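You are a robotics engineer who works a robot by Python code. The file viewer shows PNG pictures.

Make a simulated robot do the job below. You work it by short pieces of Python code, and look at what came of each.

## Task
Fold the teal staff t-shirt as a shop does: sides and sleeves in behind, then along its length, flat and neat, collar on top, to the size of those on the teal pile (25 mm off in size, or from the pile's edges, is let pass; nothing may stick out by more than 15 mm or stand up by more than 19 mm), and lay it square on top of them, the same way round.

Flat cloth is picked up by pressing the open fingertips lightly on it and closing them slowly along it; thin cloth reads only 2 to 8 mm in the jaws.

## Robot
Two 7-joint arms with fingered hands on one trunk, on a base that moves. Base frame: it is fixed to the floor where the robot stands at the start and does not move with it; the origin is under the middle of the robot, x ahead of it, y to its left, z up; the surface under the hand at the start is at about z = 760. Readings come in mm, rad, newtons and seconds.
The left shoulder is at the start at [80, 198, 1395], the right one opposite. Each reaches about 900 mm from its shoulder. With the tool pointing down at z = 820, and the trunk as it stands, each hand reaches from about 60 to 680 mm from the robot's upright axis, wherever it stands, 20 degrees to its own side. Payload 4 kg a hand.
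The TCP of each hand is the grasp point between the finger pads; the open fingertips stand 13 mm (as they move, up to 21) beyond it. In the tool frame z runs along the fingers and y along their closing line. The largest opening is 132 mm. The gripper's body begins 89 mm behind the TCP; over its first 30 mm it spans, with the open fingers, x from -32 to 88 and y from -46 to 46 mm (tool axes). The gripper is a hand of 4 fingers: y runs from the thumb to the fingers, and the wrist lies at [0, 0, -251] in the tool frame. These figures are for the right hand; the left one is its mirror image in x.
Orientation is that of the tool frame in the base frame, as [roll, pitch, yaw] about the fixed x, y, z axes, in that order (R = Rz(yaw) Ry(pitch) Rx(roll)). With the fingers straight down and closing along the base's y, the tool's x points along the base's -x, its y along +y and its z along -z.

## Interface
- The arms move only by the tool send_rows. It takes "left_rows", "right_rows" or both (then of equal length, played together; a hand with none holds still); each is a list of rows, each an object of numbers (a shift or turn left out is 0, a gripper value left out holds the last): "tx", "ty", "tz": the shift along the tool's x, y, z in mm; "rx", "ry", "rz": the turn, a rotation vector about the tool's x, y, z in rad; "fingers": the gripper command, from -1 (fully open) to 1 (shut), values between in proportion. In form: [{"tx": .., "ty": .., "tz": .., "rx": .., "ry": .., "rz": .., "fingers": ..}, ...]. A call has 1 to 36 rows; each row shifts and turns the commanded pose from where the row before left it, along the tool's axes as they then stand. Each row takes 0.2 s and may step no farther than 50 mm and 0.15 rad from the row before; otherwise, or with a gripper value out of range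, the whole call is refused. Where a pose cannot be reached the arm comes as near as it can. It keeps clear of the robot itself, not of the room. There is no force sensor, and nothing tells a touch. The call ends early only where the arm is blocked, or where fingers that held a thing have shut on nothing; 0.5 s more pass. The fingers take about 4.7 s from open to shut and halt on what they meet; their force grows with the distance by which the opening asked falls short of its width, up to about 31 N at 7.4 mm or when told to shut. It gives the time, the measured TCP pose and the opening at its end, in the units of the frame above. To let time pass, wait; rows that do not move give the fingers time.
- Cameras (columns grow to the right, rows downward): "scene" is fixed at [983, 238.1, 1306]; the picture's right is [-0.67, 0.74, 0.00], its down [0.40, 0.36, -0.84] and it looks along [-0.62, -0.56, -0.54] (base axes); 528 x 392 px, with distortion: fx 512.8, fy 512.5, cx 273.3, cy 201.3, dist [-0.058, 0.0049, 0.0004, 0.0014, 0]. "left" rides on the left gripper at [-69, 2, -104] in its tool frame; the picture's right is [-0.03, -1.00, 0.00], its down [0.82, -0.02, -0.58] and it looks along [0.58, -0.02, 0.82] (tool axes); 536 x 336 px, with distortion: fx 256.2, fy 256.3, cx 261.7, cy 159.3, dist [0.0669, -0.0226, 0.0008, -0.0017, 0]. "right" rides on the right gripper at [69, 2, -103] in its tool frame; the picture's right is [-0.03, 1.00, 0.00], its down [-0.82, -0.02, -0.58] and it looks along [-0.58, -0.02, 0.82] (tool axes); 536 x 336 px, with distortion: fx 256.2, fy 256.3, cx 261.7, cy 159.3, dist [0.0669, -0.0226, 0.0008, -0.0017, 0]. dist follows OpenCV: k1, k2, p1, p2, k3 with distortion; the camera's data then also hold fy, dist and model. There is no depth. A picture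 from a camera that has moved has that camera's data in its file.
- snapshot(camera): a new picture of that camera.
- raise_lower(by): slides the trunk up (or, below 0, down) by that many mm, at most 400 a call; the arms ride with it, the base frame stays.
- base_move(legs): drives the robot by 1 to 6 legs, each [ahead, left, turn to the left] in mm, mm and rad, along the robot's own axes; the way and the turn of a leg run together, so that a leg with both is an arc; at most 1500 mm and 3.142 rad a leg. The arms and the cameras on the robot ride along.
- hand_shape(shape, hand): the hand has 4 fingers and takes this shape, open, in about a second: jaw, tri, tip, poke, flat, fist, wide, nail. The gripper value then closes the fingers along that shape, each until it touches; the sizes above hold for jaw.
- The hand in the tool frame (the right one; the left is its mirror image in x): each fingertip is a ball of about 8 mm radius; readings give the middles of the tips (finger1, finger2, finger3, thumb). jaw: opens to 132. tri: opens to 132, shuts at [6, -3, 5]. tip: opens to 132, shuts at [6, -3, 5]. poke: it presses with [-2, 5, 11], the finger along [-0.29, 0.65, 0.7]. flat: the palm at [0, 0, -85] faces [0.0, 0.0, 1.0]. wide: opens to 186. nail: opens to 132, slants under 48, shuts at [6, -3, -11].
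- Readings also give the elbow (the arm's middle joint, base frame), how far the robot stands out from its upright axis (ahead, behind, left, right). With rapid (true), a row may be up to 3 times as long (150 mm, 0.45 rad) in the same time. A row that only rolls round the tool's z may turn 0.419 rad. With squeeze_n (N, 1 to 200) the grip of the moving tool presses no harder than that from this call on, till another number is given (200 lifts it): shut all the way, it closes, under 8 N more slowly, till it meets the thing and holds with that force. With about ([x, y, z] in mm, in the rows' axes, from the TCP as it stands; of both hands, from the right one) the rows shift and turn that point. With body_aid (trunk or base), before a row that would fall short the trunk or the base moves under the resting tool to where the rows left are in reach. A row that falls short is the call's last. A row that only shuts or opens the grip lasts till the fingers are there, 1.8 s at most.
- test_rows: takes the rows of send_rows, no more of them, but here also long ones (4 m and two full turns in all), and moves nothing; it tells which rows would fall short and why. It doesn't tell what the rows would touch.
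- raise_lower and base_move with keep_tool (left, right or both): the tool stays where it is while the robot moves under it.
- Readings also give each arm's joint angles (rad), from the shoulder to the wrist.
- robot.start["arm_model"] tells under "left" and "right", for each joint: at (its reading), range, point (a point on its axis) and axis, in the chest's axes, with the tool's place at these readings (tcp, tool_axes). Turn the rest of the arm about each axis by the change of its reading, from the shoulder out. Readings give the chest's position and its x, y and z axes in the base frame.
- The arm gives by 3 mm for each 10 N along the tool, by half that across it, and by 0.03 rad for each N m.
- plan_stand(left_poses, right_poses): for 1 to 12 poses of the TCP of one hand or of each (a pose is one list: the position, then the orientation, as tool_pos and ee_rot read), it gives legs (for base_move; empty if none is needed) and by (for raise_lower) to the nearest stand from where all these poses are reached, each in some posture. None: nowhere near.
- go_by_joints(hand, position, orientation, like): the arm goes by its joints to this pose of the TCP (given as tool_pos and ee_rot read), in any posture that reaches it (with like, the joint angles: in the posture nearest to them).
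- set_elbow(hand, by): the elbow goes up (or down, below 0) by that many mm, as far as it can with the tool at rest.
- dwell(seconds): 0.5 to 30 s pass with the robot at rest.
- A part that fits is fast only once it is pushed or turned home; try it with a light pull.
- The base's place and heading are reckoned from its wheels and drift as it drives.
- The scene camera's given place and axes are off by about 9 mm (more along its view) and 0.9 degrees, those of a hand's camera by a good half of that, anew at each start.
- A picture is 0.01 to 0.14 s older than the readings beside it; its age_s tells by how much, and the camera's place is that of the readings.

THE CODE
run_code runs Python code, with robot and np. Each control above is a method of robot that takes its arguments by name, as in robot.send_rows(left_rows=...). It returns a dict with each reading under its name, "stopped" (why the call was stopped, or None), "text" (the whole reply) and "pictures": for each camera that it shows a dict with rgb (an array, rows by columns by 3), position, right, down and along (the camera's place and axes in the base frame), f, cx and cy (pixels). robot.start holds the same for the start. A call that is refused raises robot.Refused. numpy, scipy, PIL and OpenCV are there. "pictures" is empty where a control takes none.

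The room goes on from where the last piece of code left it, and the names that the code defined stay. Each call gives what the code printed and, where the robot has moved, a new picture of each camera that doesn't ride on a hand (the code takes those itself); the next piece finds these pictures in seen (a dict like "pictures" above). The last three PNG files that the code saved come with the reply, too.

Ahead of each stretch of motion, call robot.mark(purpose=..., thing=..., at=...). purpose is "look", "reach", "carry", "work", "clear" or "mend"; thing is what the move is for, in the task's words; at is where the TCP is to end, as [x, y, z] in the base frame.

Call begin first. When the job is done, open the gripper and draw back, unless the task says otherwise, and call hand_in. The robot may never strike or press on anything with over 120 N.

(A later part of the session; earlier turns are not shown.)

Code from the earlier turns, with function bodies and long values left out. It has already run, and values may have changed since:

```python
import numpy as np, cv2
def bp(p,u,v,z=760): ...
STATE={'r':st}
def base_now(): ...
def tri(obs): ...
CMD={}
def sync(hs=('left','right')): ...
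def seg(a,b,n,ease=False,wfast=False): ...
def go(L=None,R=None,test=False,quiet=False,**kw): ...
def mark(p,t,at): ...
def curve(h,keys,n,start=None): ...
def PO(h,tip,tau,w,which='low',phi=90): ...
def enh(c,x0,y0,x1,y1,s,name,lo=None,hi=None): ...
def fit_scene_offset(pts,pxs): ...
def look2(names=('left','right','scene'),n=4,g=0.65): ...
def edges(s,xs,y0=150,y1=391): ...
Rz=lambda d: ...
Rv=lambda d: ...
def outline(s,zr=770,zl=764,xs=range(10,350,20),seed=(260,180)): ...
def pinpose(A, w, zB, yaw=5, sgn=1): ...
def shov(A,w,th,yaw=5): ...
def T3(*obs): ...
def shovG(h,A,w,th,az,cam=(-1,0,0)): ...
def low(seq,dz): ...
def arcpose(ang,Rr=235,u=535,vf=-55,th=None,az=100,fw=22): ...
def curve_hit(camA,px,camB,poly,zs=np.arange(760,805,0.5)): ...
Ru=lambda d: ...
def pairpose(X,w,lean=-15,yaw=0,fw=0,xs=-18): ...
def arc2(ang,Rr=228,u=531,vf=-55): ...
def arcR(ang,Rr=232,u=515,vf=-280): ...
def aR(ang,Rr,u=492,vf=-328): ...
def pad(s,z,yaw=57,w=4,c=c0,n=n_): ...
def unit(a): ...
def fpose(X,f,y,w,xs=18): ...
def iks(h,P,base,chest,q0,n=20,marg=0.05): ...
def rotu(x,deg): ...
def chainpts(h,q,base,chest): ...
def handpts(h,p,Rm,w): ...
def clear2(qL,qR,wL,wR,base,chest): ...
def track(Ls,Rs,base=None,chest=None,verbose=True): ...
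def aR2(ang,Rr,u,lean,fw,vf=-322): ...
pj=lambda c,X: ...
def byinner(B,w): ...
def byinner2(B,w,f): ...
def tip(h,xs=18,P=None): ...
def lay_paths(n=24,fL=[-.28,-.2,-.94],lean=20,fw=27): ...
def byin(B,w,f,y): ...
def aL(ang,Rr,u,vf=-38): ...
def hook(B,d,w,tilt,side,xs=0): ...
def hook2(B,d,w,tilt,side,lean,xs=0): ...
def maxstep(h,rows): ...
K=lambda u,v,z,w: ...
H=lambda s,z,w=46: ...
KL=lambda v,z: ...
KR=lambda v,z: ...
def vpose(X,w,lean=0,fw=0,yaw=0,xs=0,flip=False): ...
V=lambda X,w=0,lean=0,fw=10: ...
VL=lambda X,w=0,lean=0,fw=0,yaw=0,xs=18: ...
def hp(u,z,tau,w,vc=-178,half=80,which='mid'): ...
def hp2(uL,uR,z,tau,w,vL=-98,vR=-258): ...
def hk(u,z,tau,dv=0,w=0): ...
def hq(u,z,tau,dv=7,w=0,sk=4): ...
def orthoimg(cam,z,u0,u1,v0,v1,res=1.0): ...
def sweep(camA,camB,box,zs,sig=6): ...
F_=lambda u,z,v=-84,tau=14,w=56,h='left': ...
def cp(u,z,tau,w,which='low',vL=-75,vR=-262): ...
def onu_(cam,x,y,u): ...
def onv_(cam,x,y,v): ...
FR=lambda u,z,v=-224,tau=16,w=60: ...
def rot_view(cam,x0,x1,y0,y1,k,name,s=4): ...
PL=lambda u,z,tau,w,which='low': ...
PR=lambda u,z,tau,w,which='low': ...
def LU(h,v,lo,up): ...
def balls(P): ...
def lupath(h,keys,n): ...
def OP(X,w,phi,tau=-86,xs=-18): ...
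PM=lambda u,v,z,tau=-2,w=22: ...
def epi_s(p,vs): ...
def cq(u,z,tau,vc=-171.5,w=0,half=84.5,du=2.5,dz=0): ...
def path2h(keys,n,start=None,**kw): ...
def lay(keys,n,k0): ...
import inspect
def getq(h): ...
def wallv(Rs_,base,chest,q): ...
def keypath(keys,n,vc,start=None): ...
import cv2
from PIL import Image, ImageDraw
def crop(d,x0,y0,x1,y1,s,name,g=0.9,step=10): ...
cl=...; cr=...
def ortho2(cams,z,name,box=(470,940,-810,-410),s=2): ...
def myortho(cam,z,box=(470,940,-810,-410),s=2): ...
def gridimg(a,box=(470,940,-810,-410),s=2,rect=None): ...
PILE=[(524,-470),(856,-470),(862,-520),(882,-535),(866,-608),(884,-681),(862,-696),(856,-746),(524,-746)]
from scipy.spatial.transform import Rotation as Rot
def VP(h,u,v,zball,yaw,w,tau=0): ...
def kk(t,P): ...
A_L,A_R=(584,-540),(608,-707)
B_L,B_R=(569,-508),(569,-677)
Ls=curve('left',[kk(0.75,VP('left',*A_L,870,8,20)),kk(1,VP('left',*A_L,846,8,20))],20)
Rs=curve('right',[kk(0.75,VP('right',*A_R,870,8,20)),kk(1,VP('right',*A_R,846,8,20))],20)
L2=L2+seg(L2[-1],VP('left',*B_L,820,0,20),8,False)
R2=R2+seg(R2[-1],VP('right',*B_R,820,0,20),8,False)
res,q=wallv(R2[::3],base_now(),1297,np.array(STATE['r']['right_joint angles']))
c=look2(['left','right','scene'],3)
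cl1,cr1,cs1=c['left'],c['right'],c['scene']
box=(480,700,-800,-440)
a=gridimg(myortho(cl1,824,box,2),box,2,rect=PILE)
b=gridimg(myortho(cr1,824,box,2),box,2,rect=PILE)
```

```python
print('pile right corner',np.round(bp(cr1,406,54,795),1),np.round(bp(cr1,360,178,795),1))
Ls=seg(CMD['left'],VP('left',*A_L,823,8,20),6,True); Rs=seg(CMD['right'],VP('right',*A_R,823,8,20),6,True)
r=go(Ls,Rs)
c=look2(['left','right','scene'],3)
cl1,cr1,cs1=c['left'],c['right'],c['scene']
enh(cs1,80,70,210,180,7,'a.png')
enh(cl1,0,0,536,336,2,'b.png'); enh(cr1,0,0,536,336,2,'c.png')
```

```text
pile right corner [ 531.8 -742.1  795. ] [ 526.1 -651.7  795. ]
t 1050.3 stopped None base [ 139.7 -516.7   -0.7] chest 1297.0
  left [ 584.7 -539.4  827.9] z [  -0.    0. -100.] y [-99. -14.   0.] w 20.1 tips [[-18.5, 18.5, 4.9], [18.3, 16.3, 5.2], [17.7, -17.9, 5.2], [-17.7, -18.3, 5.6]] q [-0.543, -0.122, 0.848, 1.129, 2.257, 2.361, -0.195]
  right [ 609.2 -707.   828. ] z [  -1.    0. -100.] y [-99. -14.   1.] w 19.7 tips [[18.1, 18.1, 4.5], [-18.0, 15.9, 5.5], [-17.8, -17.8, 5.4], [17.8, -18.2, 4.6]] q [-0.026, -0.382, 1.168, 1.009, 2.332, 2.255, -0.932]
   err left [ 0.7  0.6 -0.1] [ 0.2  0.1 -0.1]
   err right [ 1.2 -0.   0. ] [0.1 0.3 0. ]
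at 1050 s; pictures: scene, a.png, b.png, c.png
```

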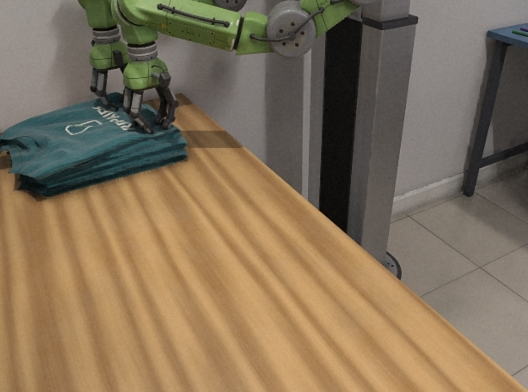

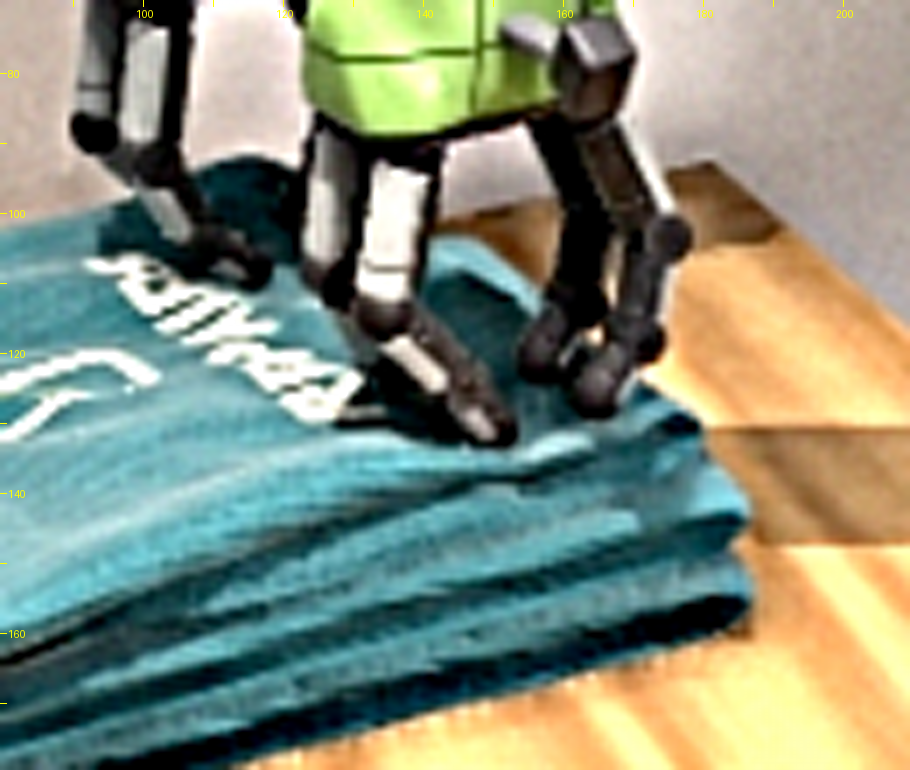

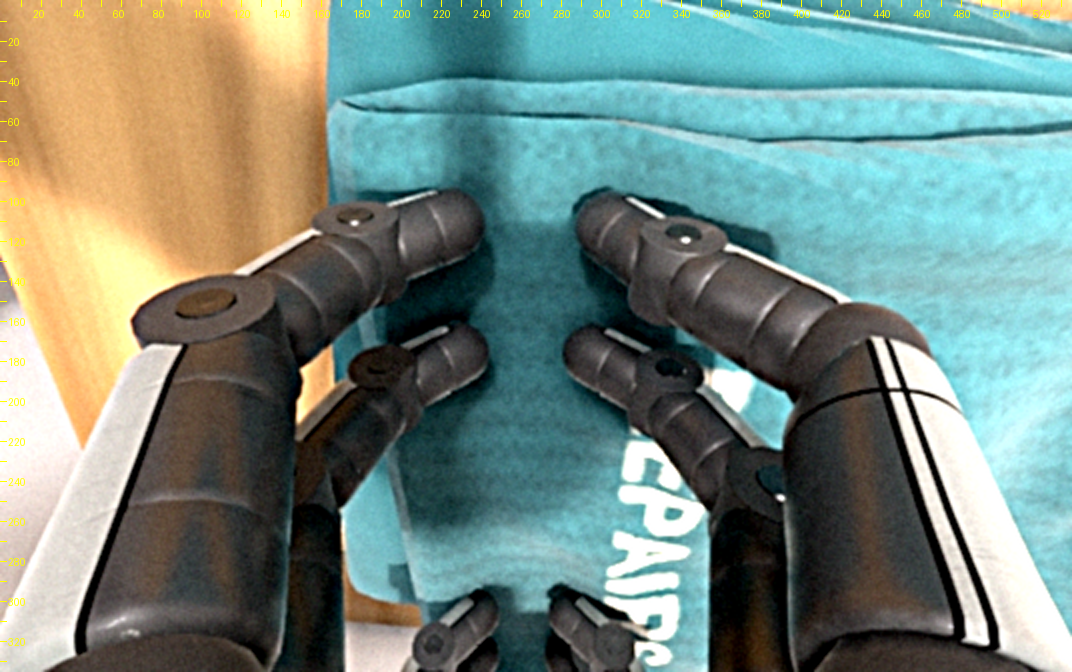

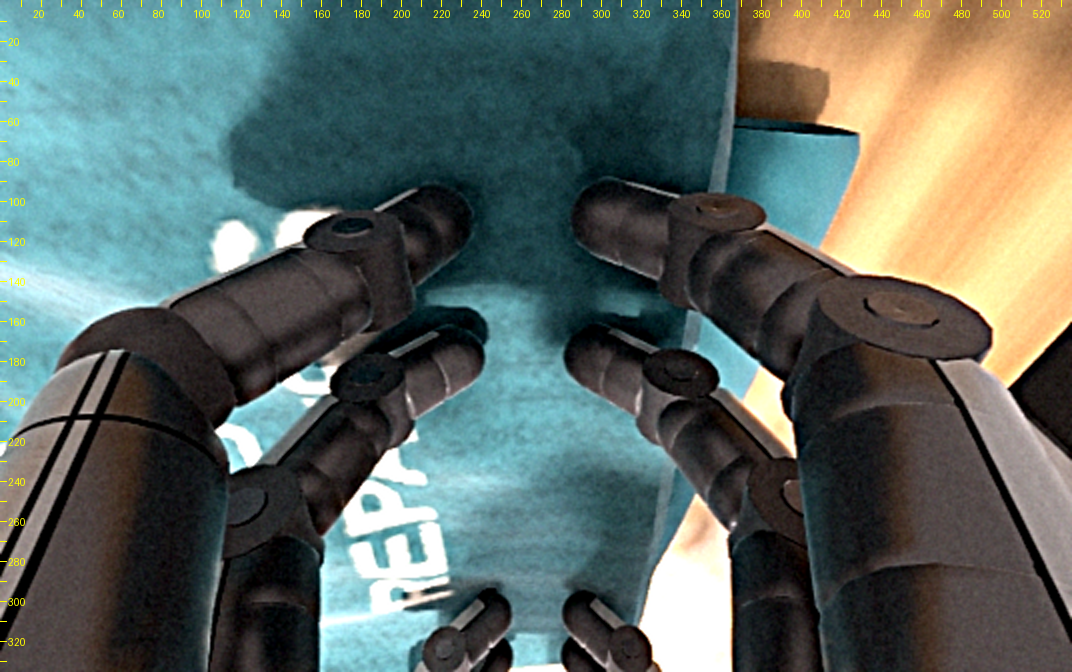

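```python
def mixp(A,B,f): return (A[0]+(B[0]-A[0])*f,A[1]+(B[1]-A[1])*f)
ZB=820
Ls=seg(CMD['left'],VP('left',*A_L,ZB,8,20),2,False); Rs=seg(CMD['right'],VP('right',*A_R,ZB,8,20),2,False)
f=0.35
Ls+=seg(Ls[-1],VP('left',*mixp(A_L,B_L,f),ZB,8*(1-f),20),5,False); Rs+=seg(Rs[-1],VP('right',*mixp(A_R,B_R,f),ZB,8*(1-f),20),5,False)
r=go(Ls,Rs)
c=look2(['left','right','scene'],3)
cl1,cr1,cs1=c['left'],c['right'],c['scene']
enh(cs1,0,60,210,210,5,'a.png')
enh(cl1,0,0,536,336,2,'b.png'); enh(cr1,0,0,536,336,2,'c.png')
```

```text
t 1052.1 stopped None base [ 139.7 -516.7   -0.7] chest 1297.0
  left [ 579.4 -528.5  825.2] z [  -0.    0. -100.] y [-100.   -9.    0.] w 21.1 tips [[-18.5, 18.5, 4.9], [17.0, 18.4, 5.3], [17.5, -18.7, 5.0], [-19.3, -18.3, 5.1]] q [-0.527, -0.164, 0.867, 1.15, 2.258, 2.36, -0.262]
  right [ 595.6 -696.5  824.4] z [   0.   -0. -100.] y [-100.   -9.   -0.] w 19.7 tips [[18.1, 18.1, 4.5], [-18.4, 18.4, 6.3], [-17.8, -17.8, 5.4], [17.8, -18.2, 4.6]] q [-0.058, -0.438, 1.164, 1.07, 2.33, 2.251, -0.85]
   err left [0.6 0.3 0.2] [ 0.2  0.2 -0.2]
   err right [ 1.2 -0.  -0.6] [-0.1 -0.  -0. ]
at 1054 s; pictures: scene, a.png, b.png, c.png
```

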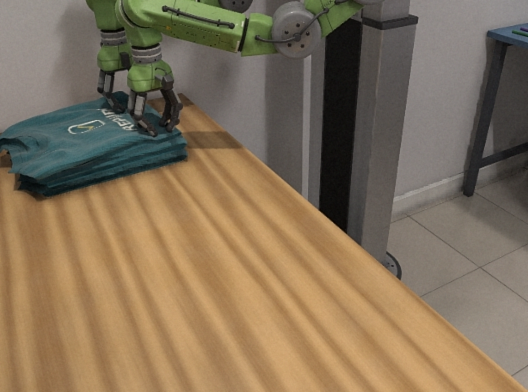

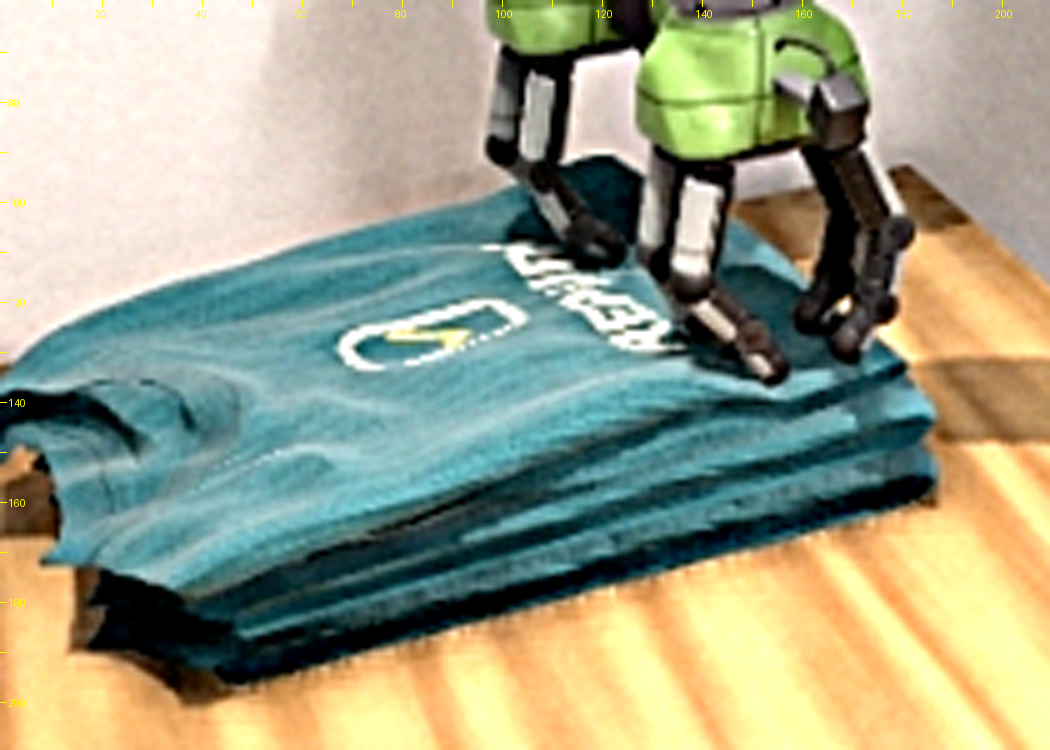

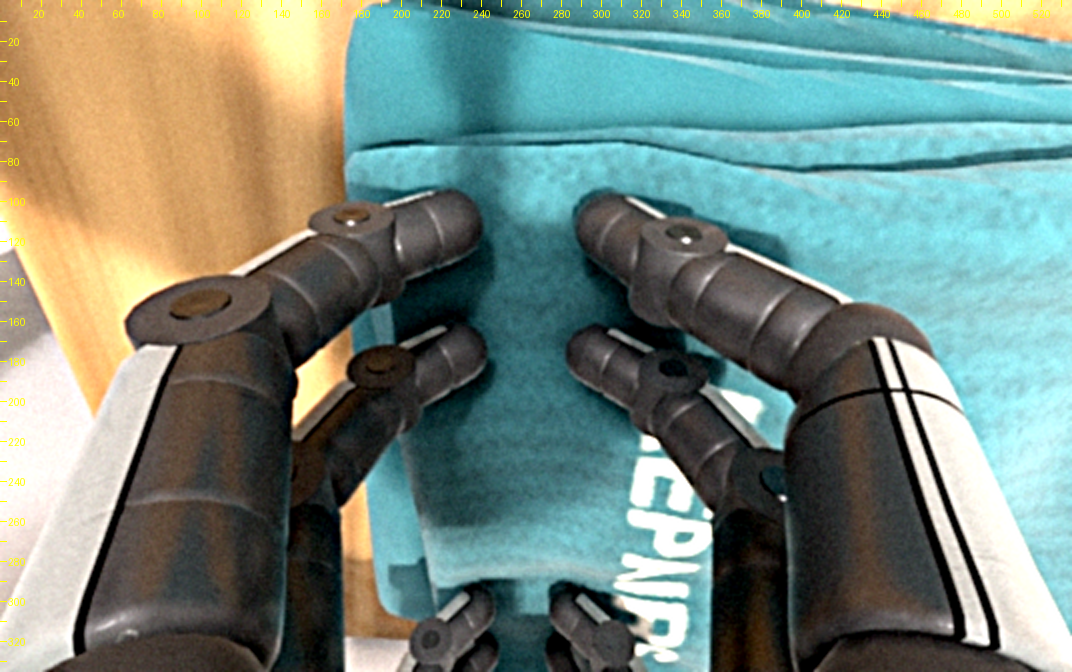

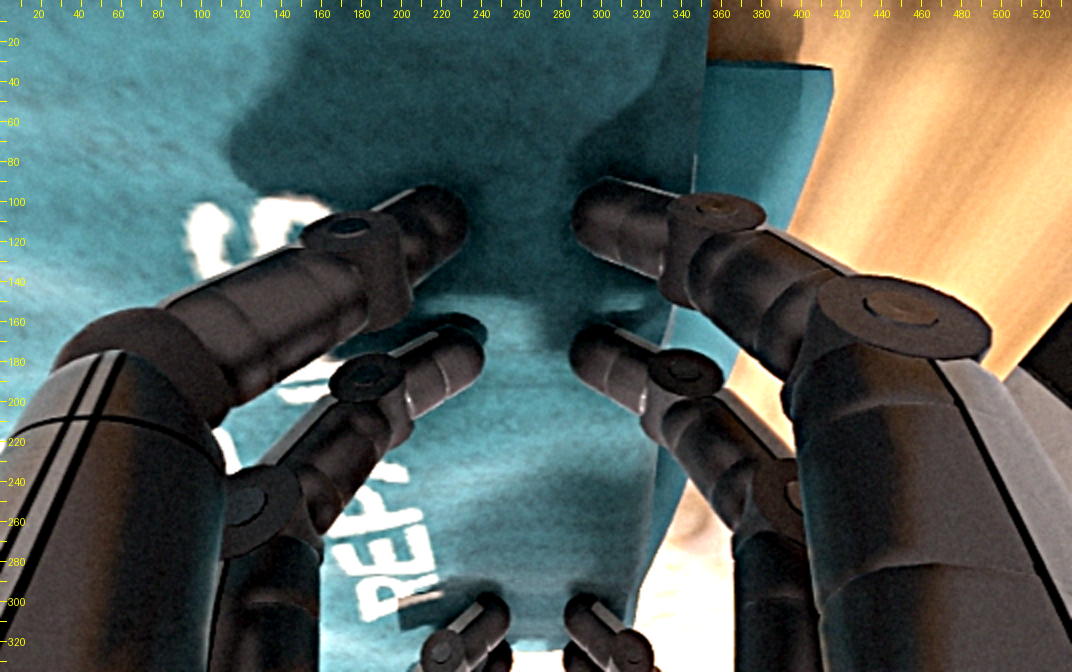

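```python
ZB=814
f=0.35
Ls=seg(CMD['left'],VP('left',*mixp(A_L,B_L,f),ZB,8*(1-f),20),3,False); Rs=seg(CMD['right'],VP('right',*mixp(A_R,B_R,f),ZB,8*(1-f),20),3,False)
r=go(Ls,Rs)
c=look2(['left','right','scene'],3)
cl1,cr1,cs1=c['left'],c['right'],c['scene']
enh(cs1,0,60,210,210,5,'a.png')
enh(cl1,0,0,536,336,2,'b.png'); enh(cr1,0,0,536,336,2,'c.png')
```

```text
t 1055.0 stopped None base [ 139.7 -516.7   -0.7] chest 1297.2
  left [ 579.7 -529.3  822.5] z [   0.    0. -100.] y [-100.   -9.   -0.] w 21.1 tips [[-18.5, 18.5, 4.9], [17.0, 18.4, 5.3], [17.9, -18.4, 5.8], [-16.8, -17.9, 5.3]] q [-0.527, -0.159, 0.852, 1.154, 2.271, 2.342, -0.244]
  right [ 595.3 -696.1  821.5] z [   0.   -0. -100.] y [-100.   -9.   -0.] w 20.1 tips [[18.1, 18.1, 4.5], [-17.3, 17.6, 4.3], [-17.8, -17.8, 5.4], [18.8, -18.0, 5.3]] q [-0.059, -0.431, 1.15, 1.072, 2.337, 2.239, -0.841]
   err left [ 1.  -0.5  3.5] [ 0.1 -0.1  0.1]
   err right [1.  0.4 2.5] [-0.1 -0.1 -0. ]
at 1057 s; pictures: scene, a.png, b.png, c.png
```

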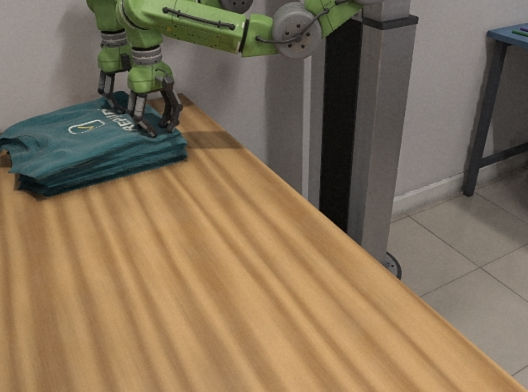

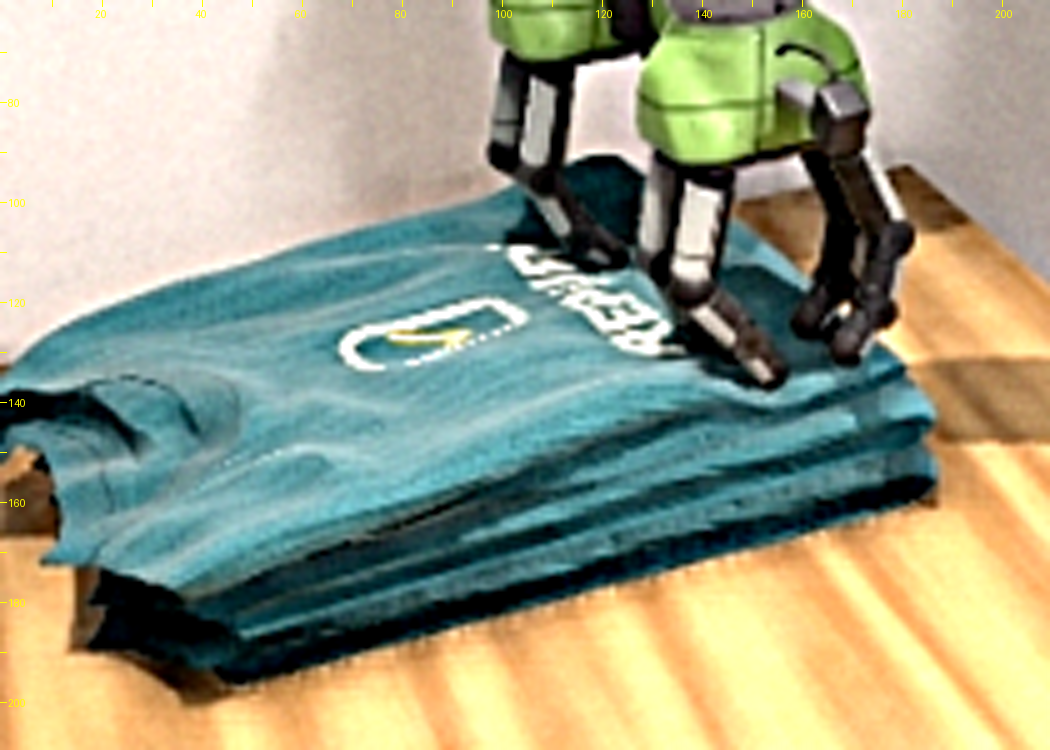

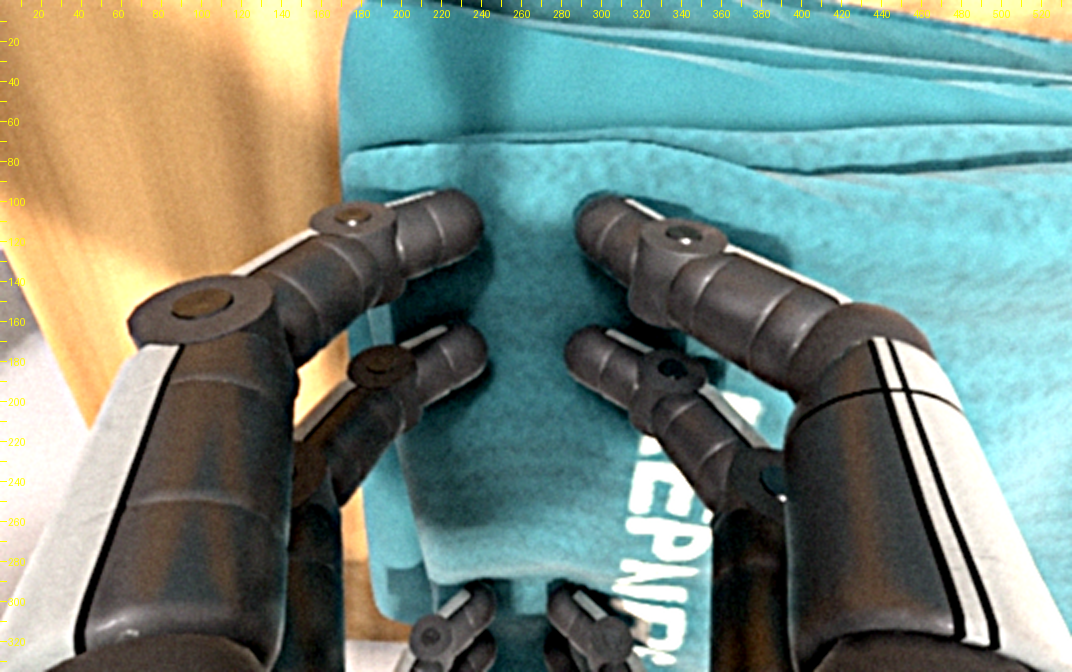

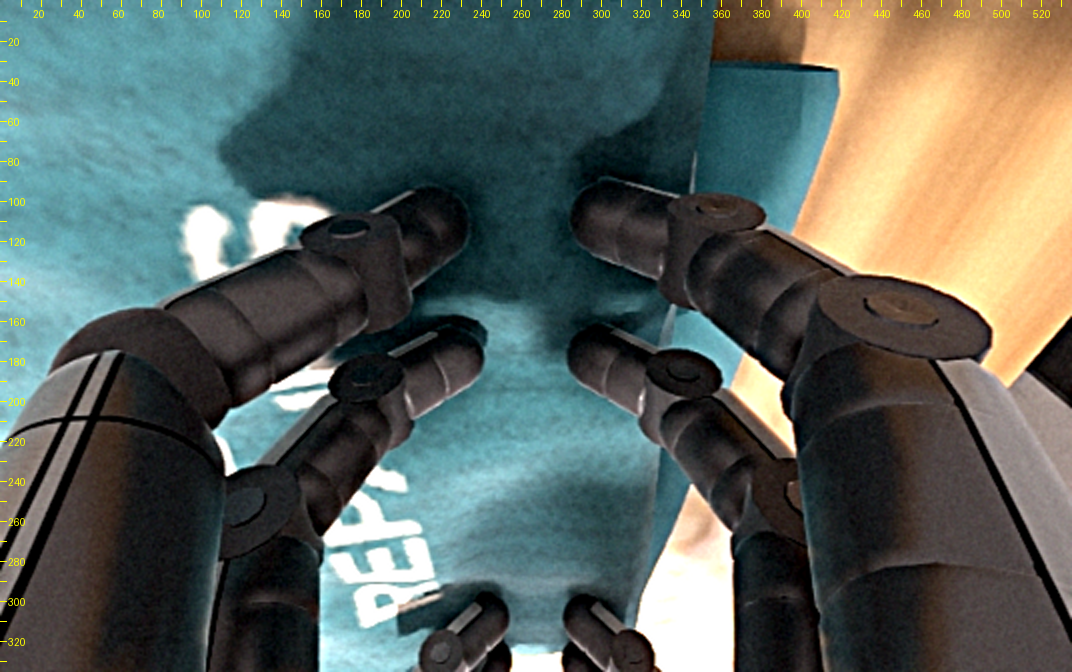

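```python
A_L=(578.8,-528.8); A_R=(594.4,-696.5); B_L=(568,-497); B_R=(566,-666)
f=0.4; ZB=815
cs0=cs1
Ls=seg(CMD['left'],VP('left',*mixp(A_L,B_L,f),ZB,5.2*(1-f),20),6,False); Rs=seg(CMD['right'],VP('right',*mixp(A_R,B_R,f),ZB,5.2*(1-f),20),6,False)
r=go(Ls,Rs)
c=look2(['left','right','scene'],3)
cl1,cr1,cs1=c['left'],c['right'],c['scene']
enh(cs1,0,60,210,210,5,'a.png')
enh(cl1,0,0,536,336,2,'b.png'); enh(cr1,0,0,536,336,2,'c.png')
```

```text
t 1060.1 stopped None base [ 139.7 -516.7   -0.7] chest 1297.0
  left [ 575.6 -516.6  822.7] z [   0.   -0. -100.] y [-100.   -6.   -0.] w 20.1 tips [[-17.4, 19.4, 5.6], [17.0, 18.4, 5.3], [17.9, -18.4, 5.8], [-18.9, -18.5, 5.4]] q [-0.501, -0.209, 0.88, 1.185, 2.272, 2.349, -0.309]
  right [ 584.1 -684.3  820.5] z [  -0.   -0. -100.] y [-100.   -5.    0.] w 15.3 tips [[17.4, 10.3, 3.2], [-18.1, 9.6, 3.1], [-17.9, -10.9, 3.1], [19.3, -13.7, 3.8]] q [-0.093, -0.471, 1.155, 1.112, 2.33, 2.255, -0.78]
   err left [ 1.1 -0.5  2.7] [-0.3 -0.   0.1]
   err right [1.1 0.  0.5] [-0.   0.1 -0. ]
at 1062 s; pictures: scene, a.png, b.png, c.png
```

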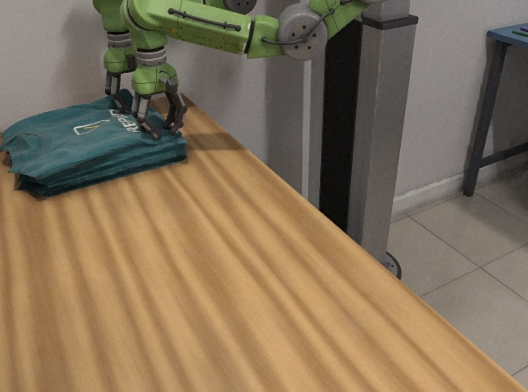

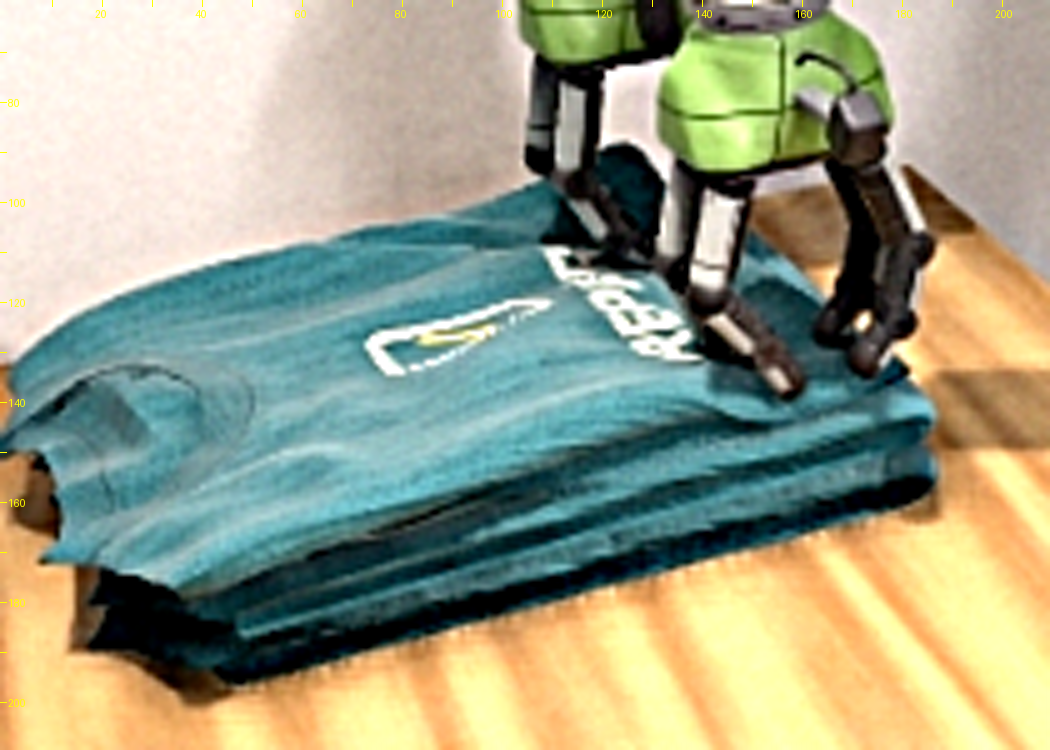

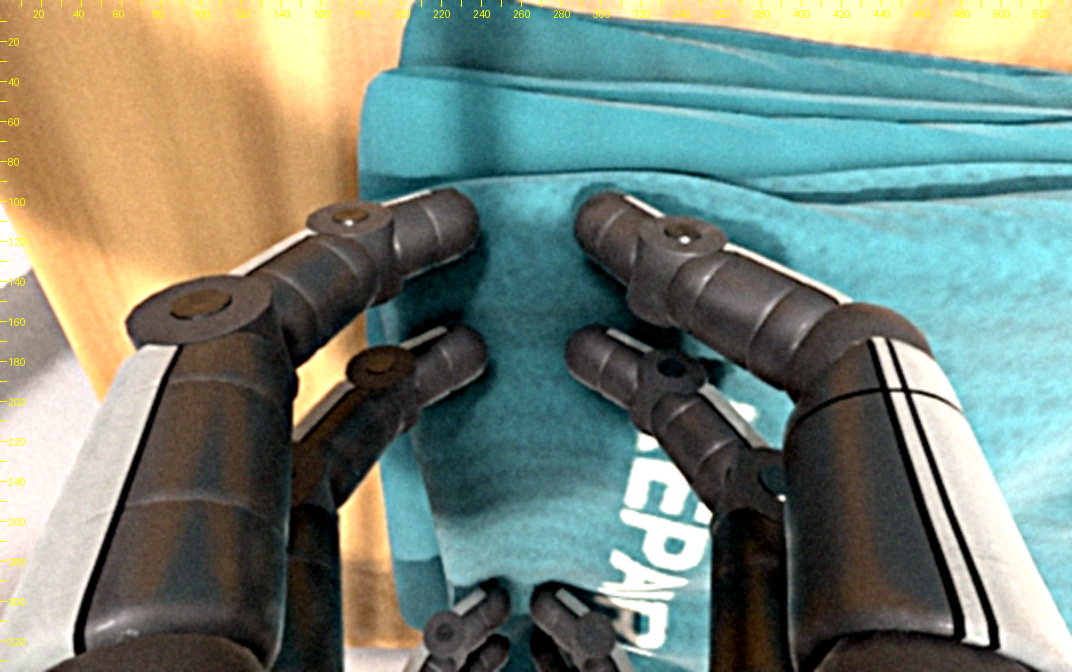

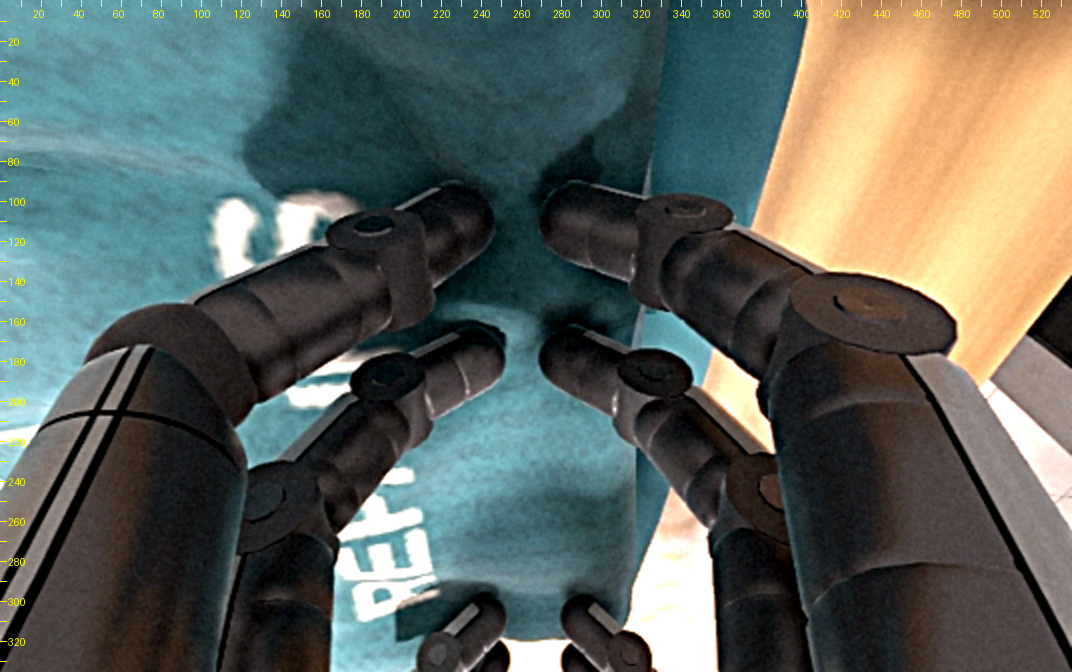

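```python
mark('mend','teal staff t-shirt',[590,-617,860])
Ls=seg(CMD['left'],VP('left',581.5,-533.5,815.5,6.5,20),8,False); Rs=seg(CMD['right'],VP('right',600,-701,815,6.5,20),8,False)
Ls+=seg(Ls[-1],VP('left',581.5,-533.5,840,6.5,20),3,False); Rs+=seg(Rs[-1],VP('right',600,-701,840,6.5,20),3,False)
Ls+=seg(Ls[-1],VP('left',545,-540,875,6.5,34,-20),6,False); Rs+=seg(Rs[-1],VP('right',566,-707,875,6.5,34,-20),6,False)
t=go(Ls,Rs,test=True,quiet=True)['text']
if 'every row' in t:
    r=go(Ls,Rs)
    c=look2(['left','right','scene'],4)
    cl1,cr1,cs1=c['left'],c['right'],c['scene']
    enh(cs1,0,60,210,210,5,'a.png')
    enh(cl1,0,0,536,336,2,'b.png'); enh(cr1,0,0,536,336,2,'c.png')
else: print(t)
```

```text
every row is in reach
left fingertips at the last pose, as now bent (base frame): [[347.0, -657.0, 869.0], [341.0, -692.0, 869.0], [374.0, -698.0, 881.0], [381.0, -662.0, 881.0]]
right fingertips at the last pose, as now bent (base frame): [[318.0, -859.0, 871.0], [324.0, -824.0, 871.0], [347.0, -828.0, 879.0], [340.0, -865.0, 878.0]]
t 1066.3 stopped None base [ 139.7 -516.7   -0.7] chest 1297.0
  left [ 543.9 -539.4  879.6] z [ 34.   4. -94.] y [-93. -11. -34.] w 33.7 tips [[-17.8, 25.0, 5.1], [18.3, 24.6, 4.8], [18.0, -24.6, 5.8], [-18.4, -25.1, 4.5]] q [-0.77, -0.447, 0.937, 1.536, 2.053, 2.257, -0.017]
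  right [ 565.6 -707.1  879.5] z [ 34.   4. -94.] y [-93. -11. -34.] w 33.7 tips [[18.2, 25.2, 5.8], [-17.7, 24.7, 4.8], [-17.0, -24.8, 4.8], [17.7, -24.9, 5.3]] q [-0.002, -0.824, 1.129, 1.655, 2.531, 1.974, -0.757]
   err left [ 0.6  0.8 -0.1] [0.3 0.1 0. ]
   err right [ 1.3  0.1 -0.2] [-0.1  0.1  0. ]
at 1066 s; pictures: scene, a.png, b.png, c.png
```

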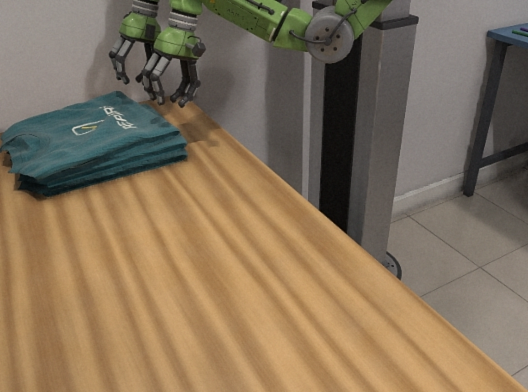

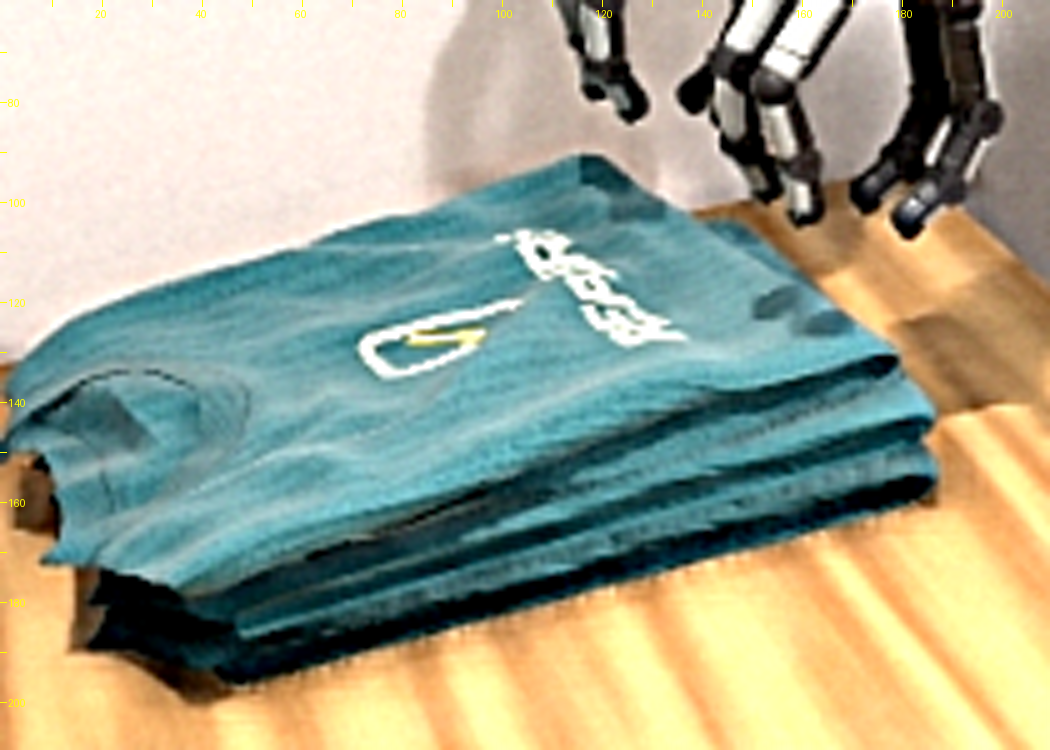

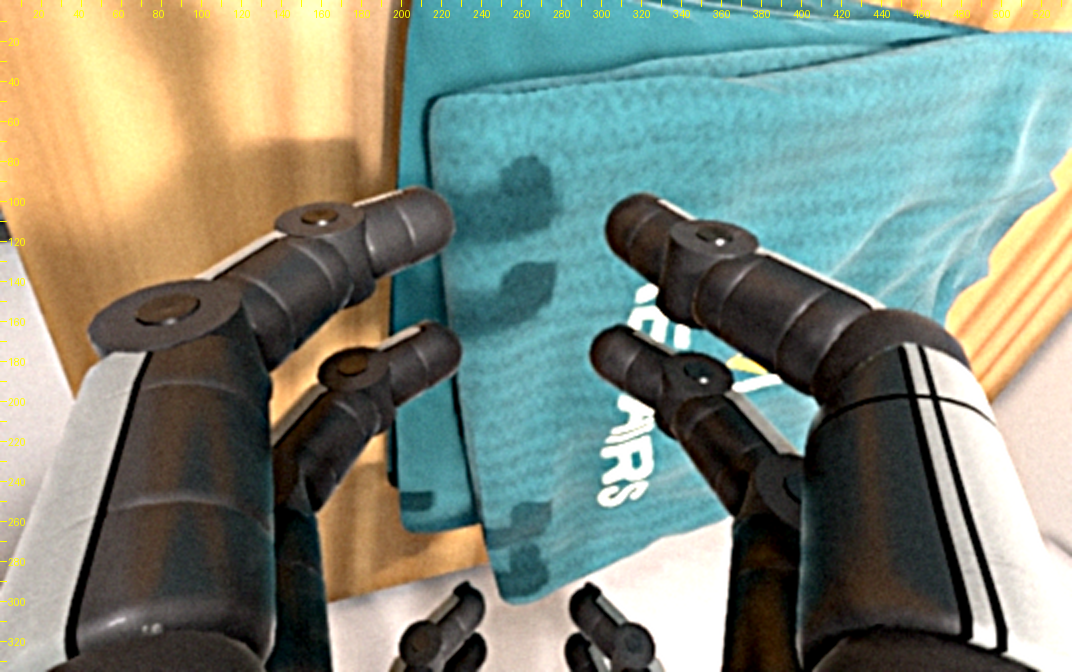

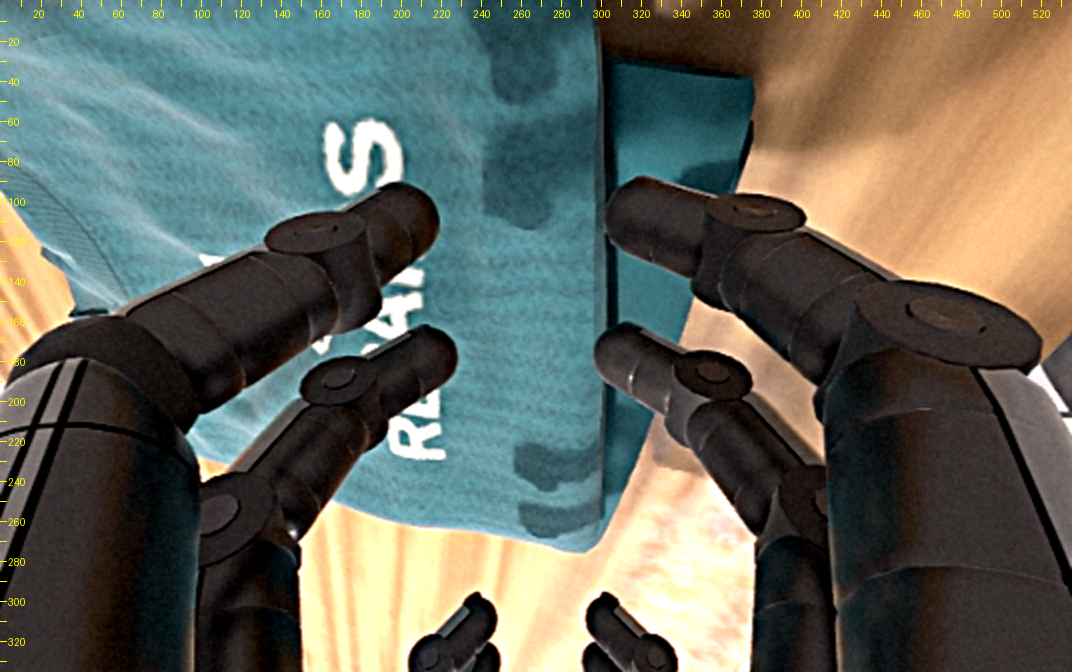

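```python
box=(490,710,-810,-450)
for z,nm in ((818,'a.png'),(800,'b.png')):
    a=gridimg(myortho(cl1,z,box,2.5),box,2.5,rect=PILE); b=gridimg(myortho(cr1,z,box,2.5),box,2.5,rect=PILE)
    Image.fromarray(np.hstack([np.array(a),np.array(b)])).save(nm)
print('foldL corner',tri([(cl1,(215,50)),(cr1,(294,274))]))
for p in [(213,55),(214,90),(221,140),(230,220),(240,260),(248,295),(256,301)]:
    print('L',p,[np.round(bp(cl1,*p,z),1).tolist() for z in (810,818,826)])
for p in [(298,2),(300,50),(301,140),(301,220),(299,268)]:
    print('R',p,[np.round(bp(cr1,*p,z),1).tolist() for z in (810,818,826)])
print('pile',np.round(bp(cr1,376,39,795),1),np.round(bp(cl1,200,263,795),1),np.round(bp(cl1,204,2,795),1),np.round(bp(cl1,196,140,795),1),np.round(bp(cr1,343,160,795),1), tri([(cl1,(201,263)),(cr1,(375,39))]))
print(np.round(onv_(cs1,179,132,-500),1),np.round(onv_(cs1,186,144,-475),1))
```

```text
foldL corner (array([ 533.5, -508.6,  814.3]), [1.2, 1.2])
L (213, 55) [[532.0, -512.5, 810.0], [530.4, -510.7, 818.0], [528.8, -509.0, 826.0]]
L (214, 90) [[533.0, -533.9, 810.0], [531.4, -531.2, 818.0], [529.7, -528.4, 826.0]]
L (221, 140) [[539.1, -571.8, 810.0], [537.1, -567.2, 818.0], [535.2, -562.6, 826.0]]
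L (230, 220) [[551.4, -658.9, 810.0], [548.8, -650.0, 818.0], [546.3, -641.2, 826.0]]
L (240, 260) [[566.8, -723.7, 810.0], [563.5, -711.8, 818.0], [560.2, -699.8, 826.0]]
L (248, 295) [[583.8, -799.1, 810.0], [579.7, -783.5, 818.0], [575.6, -767.9, 826.0]]
L (256, 301) [[597.1, -819.4, 810.0], [592.3, -802.8, 818.0], [587.6, -786.2, 826.0]]
R (298, 2) [[574.7, -756.8, 810.0], [572.9, -757.6, 818.0], [571.0, -758.5, 826.0]]
R (300, 50) [[569.2, -733.3, 810.0], [567.7, -735.3, 818.0], [566.1, -737.3, 826.0]]
R (301, 140) [[557.4, -672.6, 810.0], [556.4, -677.6, 818.0], [555.4, -682.6, 826.0]]
R (301, 220) [[542.3, -589.0, 810.0], [542.1, -598.2, 818.0], [541.9, -607.3, 826.0]]
R (299, 268) [[531.4, -515.4, 810.0], [531.7, -528.1, 818.0], [532.1, -540.9, 826.0]]
pile [ 529.  -742.3  795. ] [ 526.3 -734.2  795. ] [ 529.4 -486.9  795. ] [ 523.  -579.1  795. ] [ 523.5 -655.   795. ] (array([ 528.7, -741.5,  790.2]), [0.6, 0.6])
[ 551.2 -500.   815.5] [ 546.8 -475.   796. ]
at 1066 s; pictures: a.png, b.png
```

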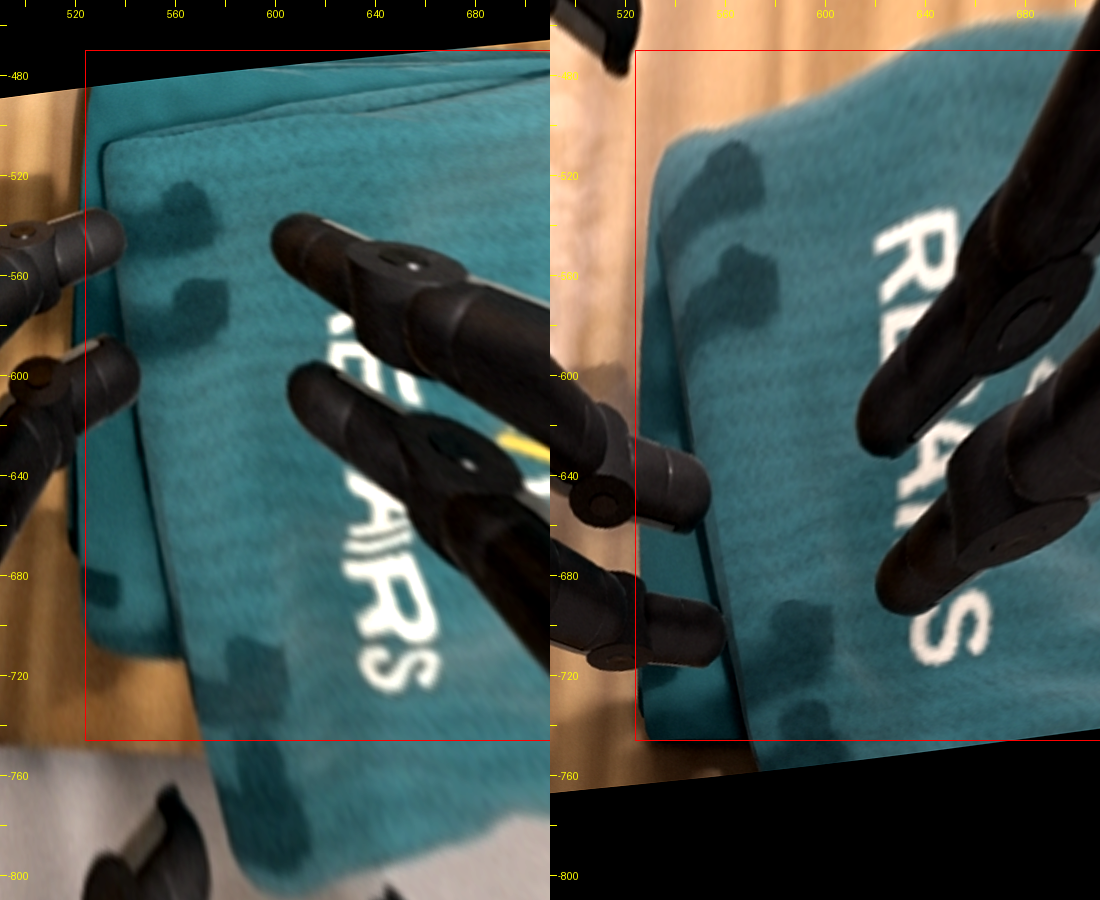

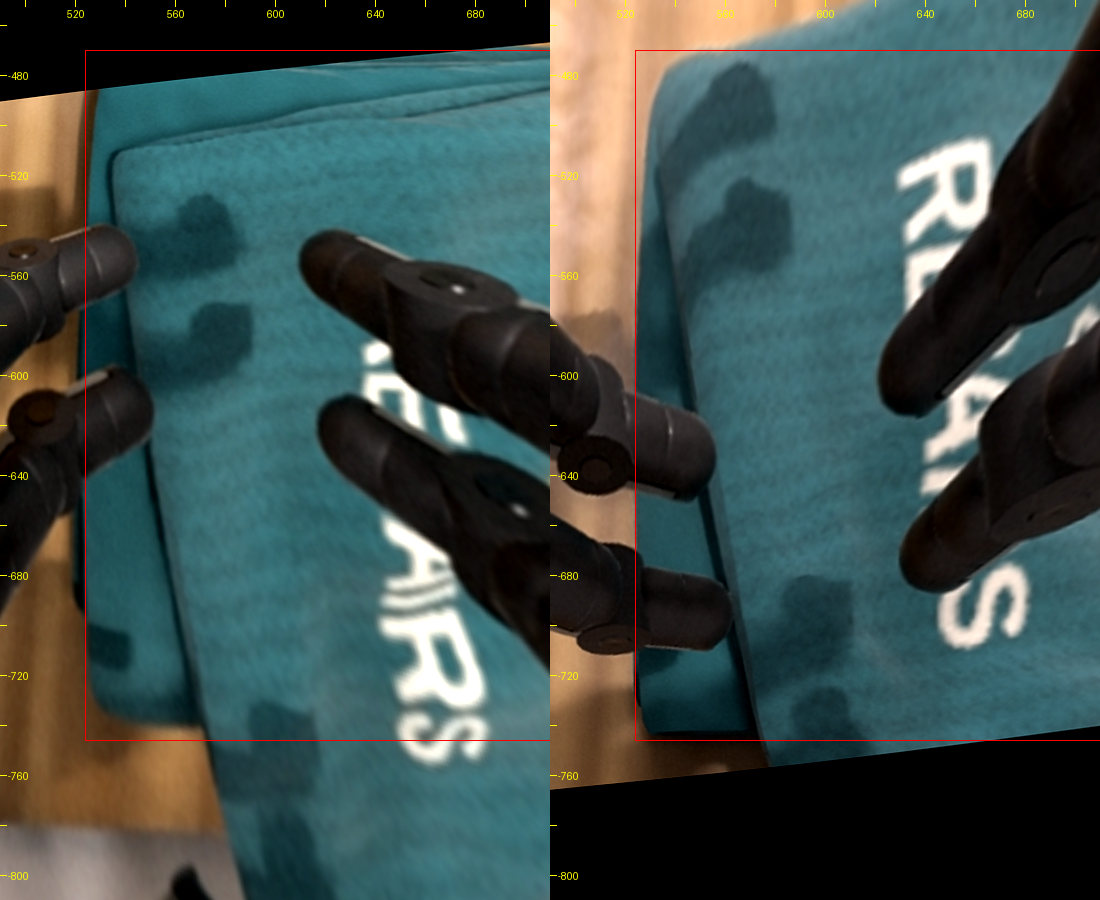

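```python
def NP(h,ulow,v,zlow,yaw,wact,tau,wcmd=None):
    # pose from the lower (near) balls' place
    t=np.radians(-tau); y=np.radians(yaw); d=(wact+16)/2
    c=np.array([ulow+d*np.cos(t)*np.cos(y), v+d*np.cos(t)*np.sin(y), zlow+d*np.sin(t)])
    return VP(h,c[0],c[1],c[2],yaw,wact if wcmd is None else wcmd,tau)
mark('mend','teal staff t-shirt',[560,-632,818])
NL=dict(u=525,v=-550,yaw=7,tau=-30); NR=dict(u=553,v=-718,yaw=11,tau=-23)
PL=NP('left',NL['u'],NL['v'],809,NL['yaw'],27,NL['tau']); PR=NP('right',NR['u'],NR['v'],809.5,NR['yaw'],25,NR['tau'])
PL0=NP('left',NL['u']-3,NL['v'],832,NL['yaw'],27,NL['tau']); PR0=NP('right',NR['u']-3,NR['v'],832,NR['yaw'],25,NR['tau'])
print(np.round(balls(PL),1),np.round(balls(PR),1))
Ls=curve('left',[kk(0.55,PL0),kk(1,PL)],11); Rs=curve('right',[kk(0.55,PR0),kk(1,PR)],11)
t=go(Ls,Rs,test=True,quiet=True)['text']
print(min(x[4][0] for x in track(Ls[::2],Rs[::2],verbose=False)))
res,q=wallv(Rs[::5],base_now(),1297,np.array(STATE['r']['right_joint angles'])); print(res)
if 'every row' in t and min(x[1] for x in res)>-815:
    r=go(Ls,Rs)
    c=look2(['left','right','scene'],4)
    cl1,cr1,cs1=c['left'],c['right'],c['scene']
    enh(cs1,90,70,220,180,7,'a.png')
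    enh(cl1,0,0,536,336,2,'b.png'); enh(cr1,0,0,536,336,2,'c.png')
else: print(t)
```

```text
[[ 525. -550.  809.]
 [ 562. -545.  830.]] [[ 553. -718.  810.]
 [ 590. -711.  826.]]
every row is in reach
left fingertips at the last pose, as now bent (base frame): [[339.0, -663.0, 807.0], [332.0, -698.0, 807.0], [375.0, -706.0, 832.0], [381.0, -671.0, 832.0]]
right fingertips at the last pose, as now bent (base frame): [[310.0, -868.0, 807.0], [314.0, -832.0, 807.0], [359.0, -837.0, 826.0], [355.0, -873.0, 826.0]]
59
[(0.0, -775, [0.01, -0.8, 1.11, 1.64, 2.56, 1.94, -0.77]), (0.0, -788, [0.06, -0.79, 1.02, 1.64, 2.69, 1.77, -0.81]), (0.0, -789, [0.06, -0.76, 0.96, 1.6, 2.73, 1.7, -0.78])]
t 1069.0 stopped None base [ 139.7 -516.7   -0.7] chest 1290.3
  left [ 541.4 -547.9  824.7] z [ 49.   6. -87.] y [-86. -11. -50.] w 25.5 tips [[-17.9, 20.6, 5.3], [18.4, 21.1, 5.3], [18.3, -21.5, 4.6], [-19.0, -21.0, 4.7]] q [-0.892, -0.445, 0.716, 1.602, 2.086, 1.923, 0.328]
  right [ 570.7 -714.8  821.8] z [ 38.   7. -92.] y [-90. -17. -39.] w 25.2 tips [[18.0, 20.8, 5.4], [-18.3, 21.0, 5.5], [-17.5, -20.0, 5.2], [18.3, -21.3, 5.4]] q [0.065, -0.782, 0.97, 1.634, 2.714, 1.723, -0.784]
   err left [0.4 0.2 0.6] [-0.1  0.3 -0.1]
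   err right [ 1.1 -0.1 -0.3] [-0.1  0.1 -0.1]
at 1069 s; pictures: scene, a.png, b.png, c.png
```

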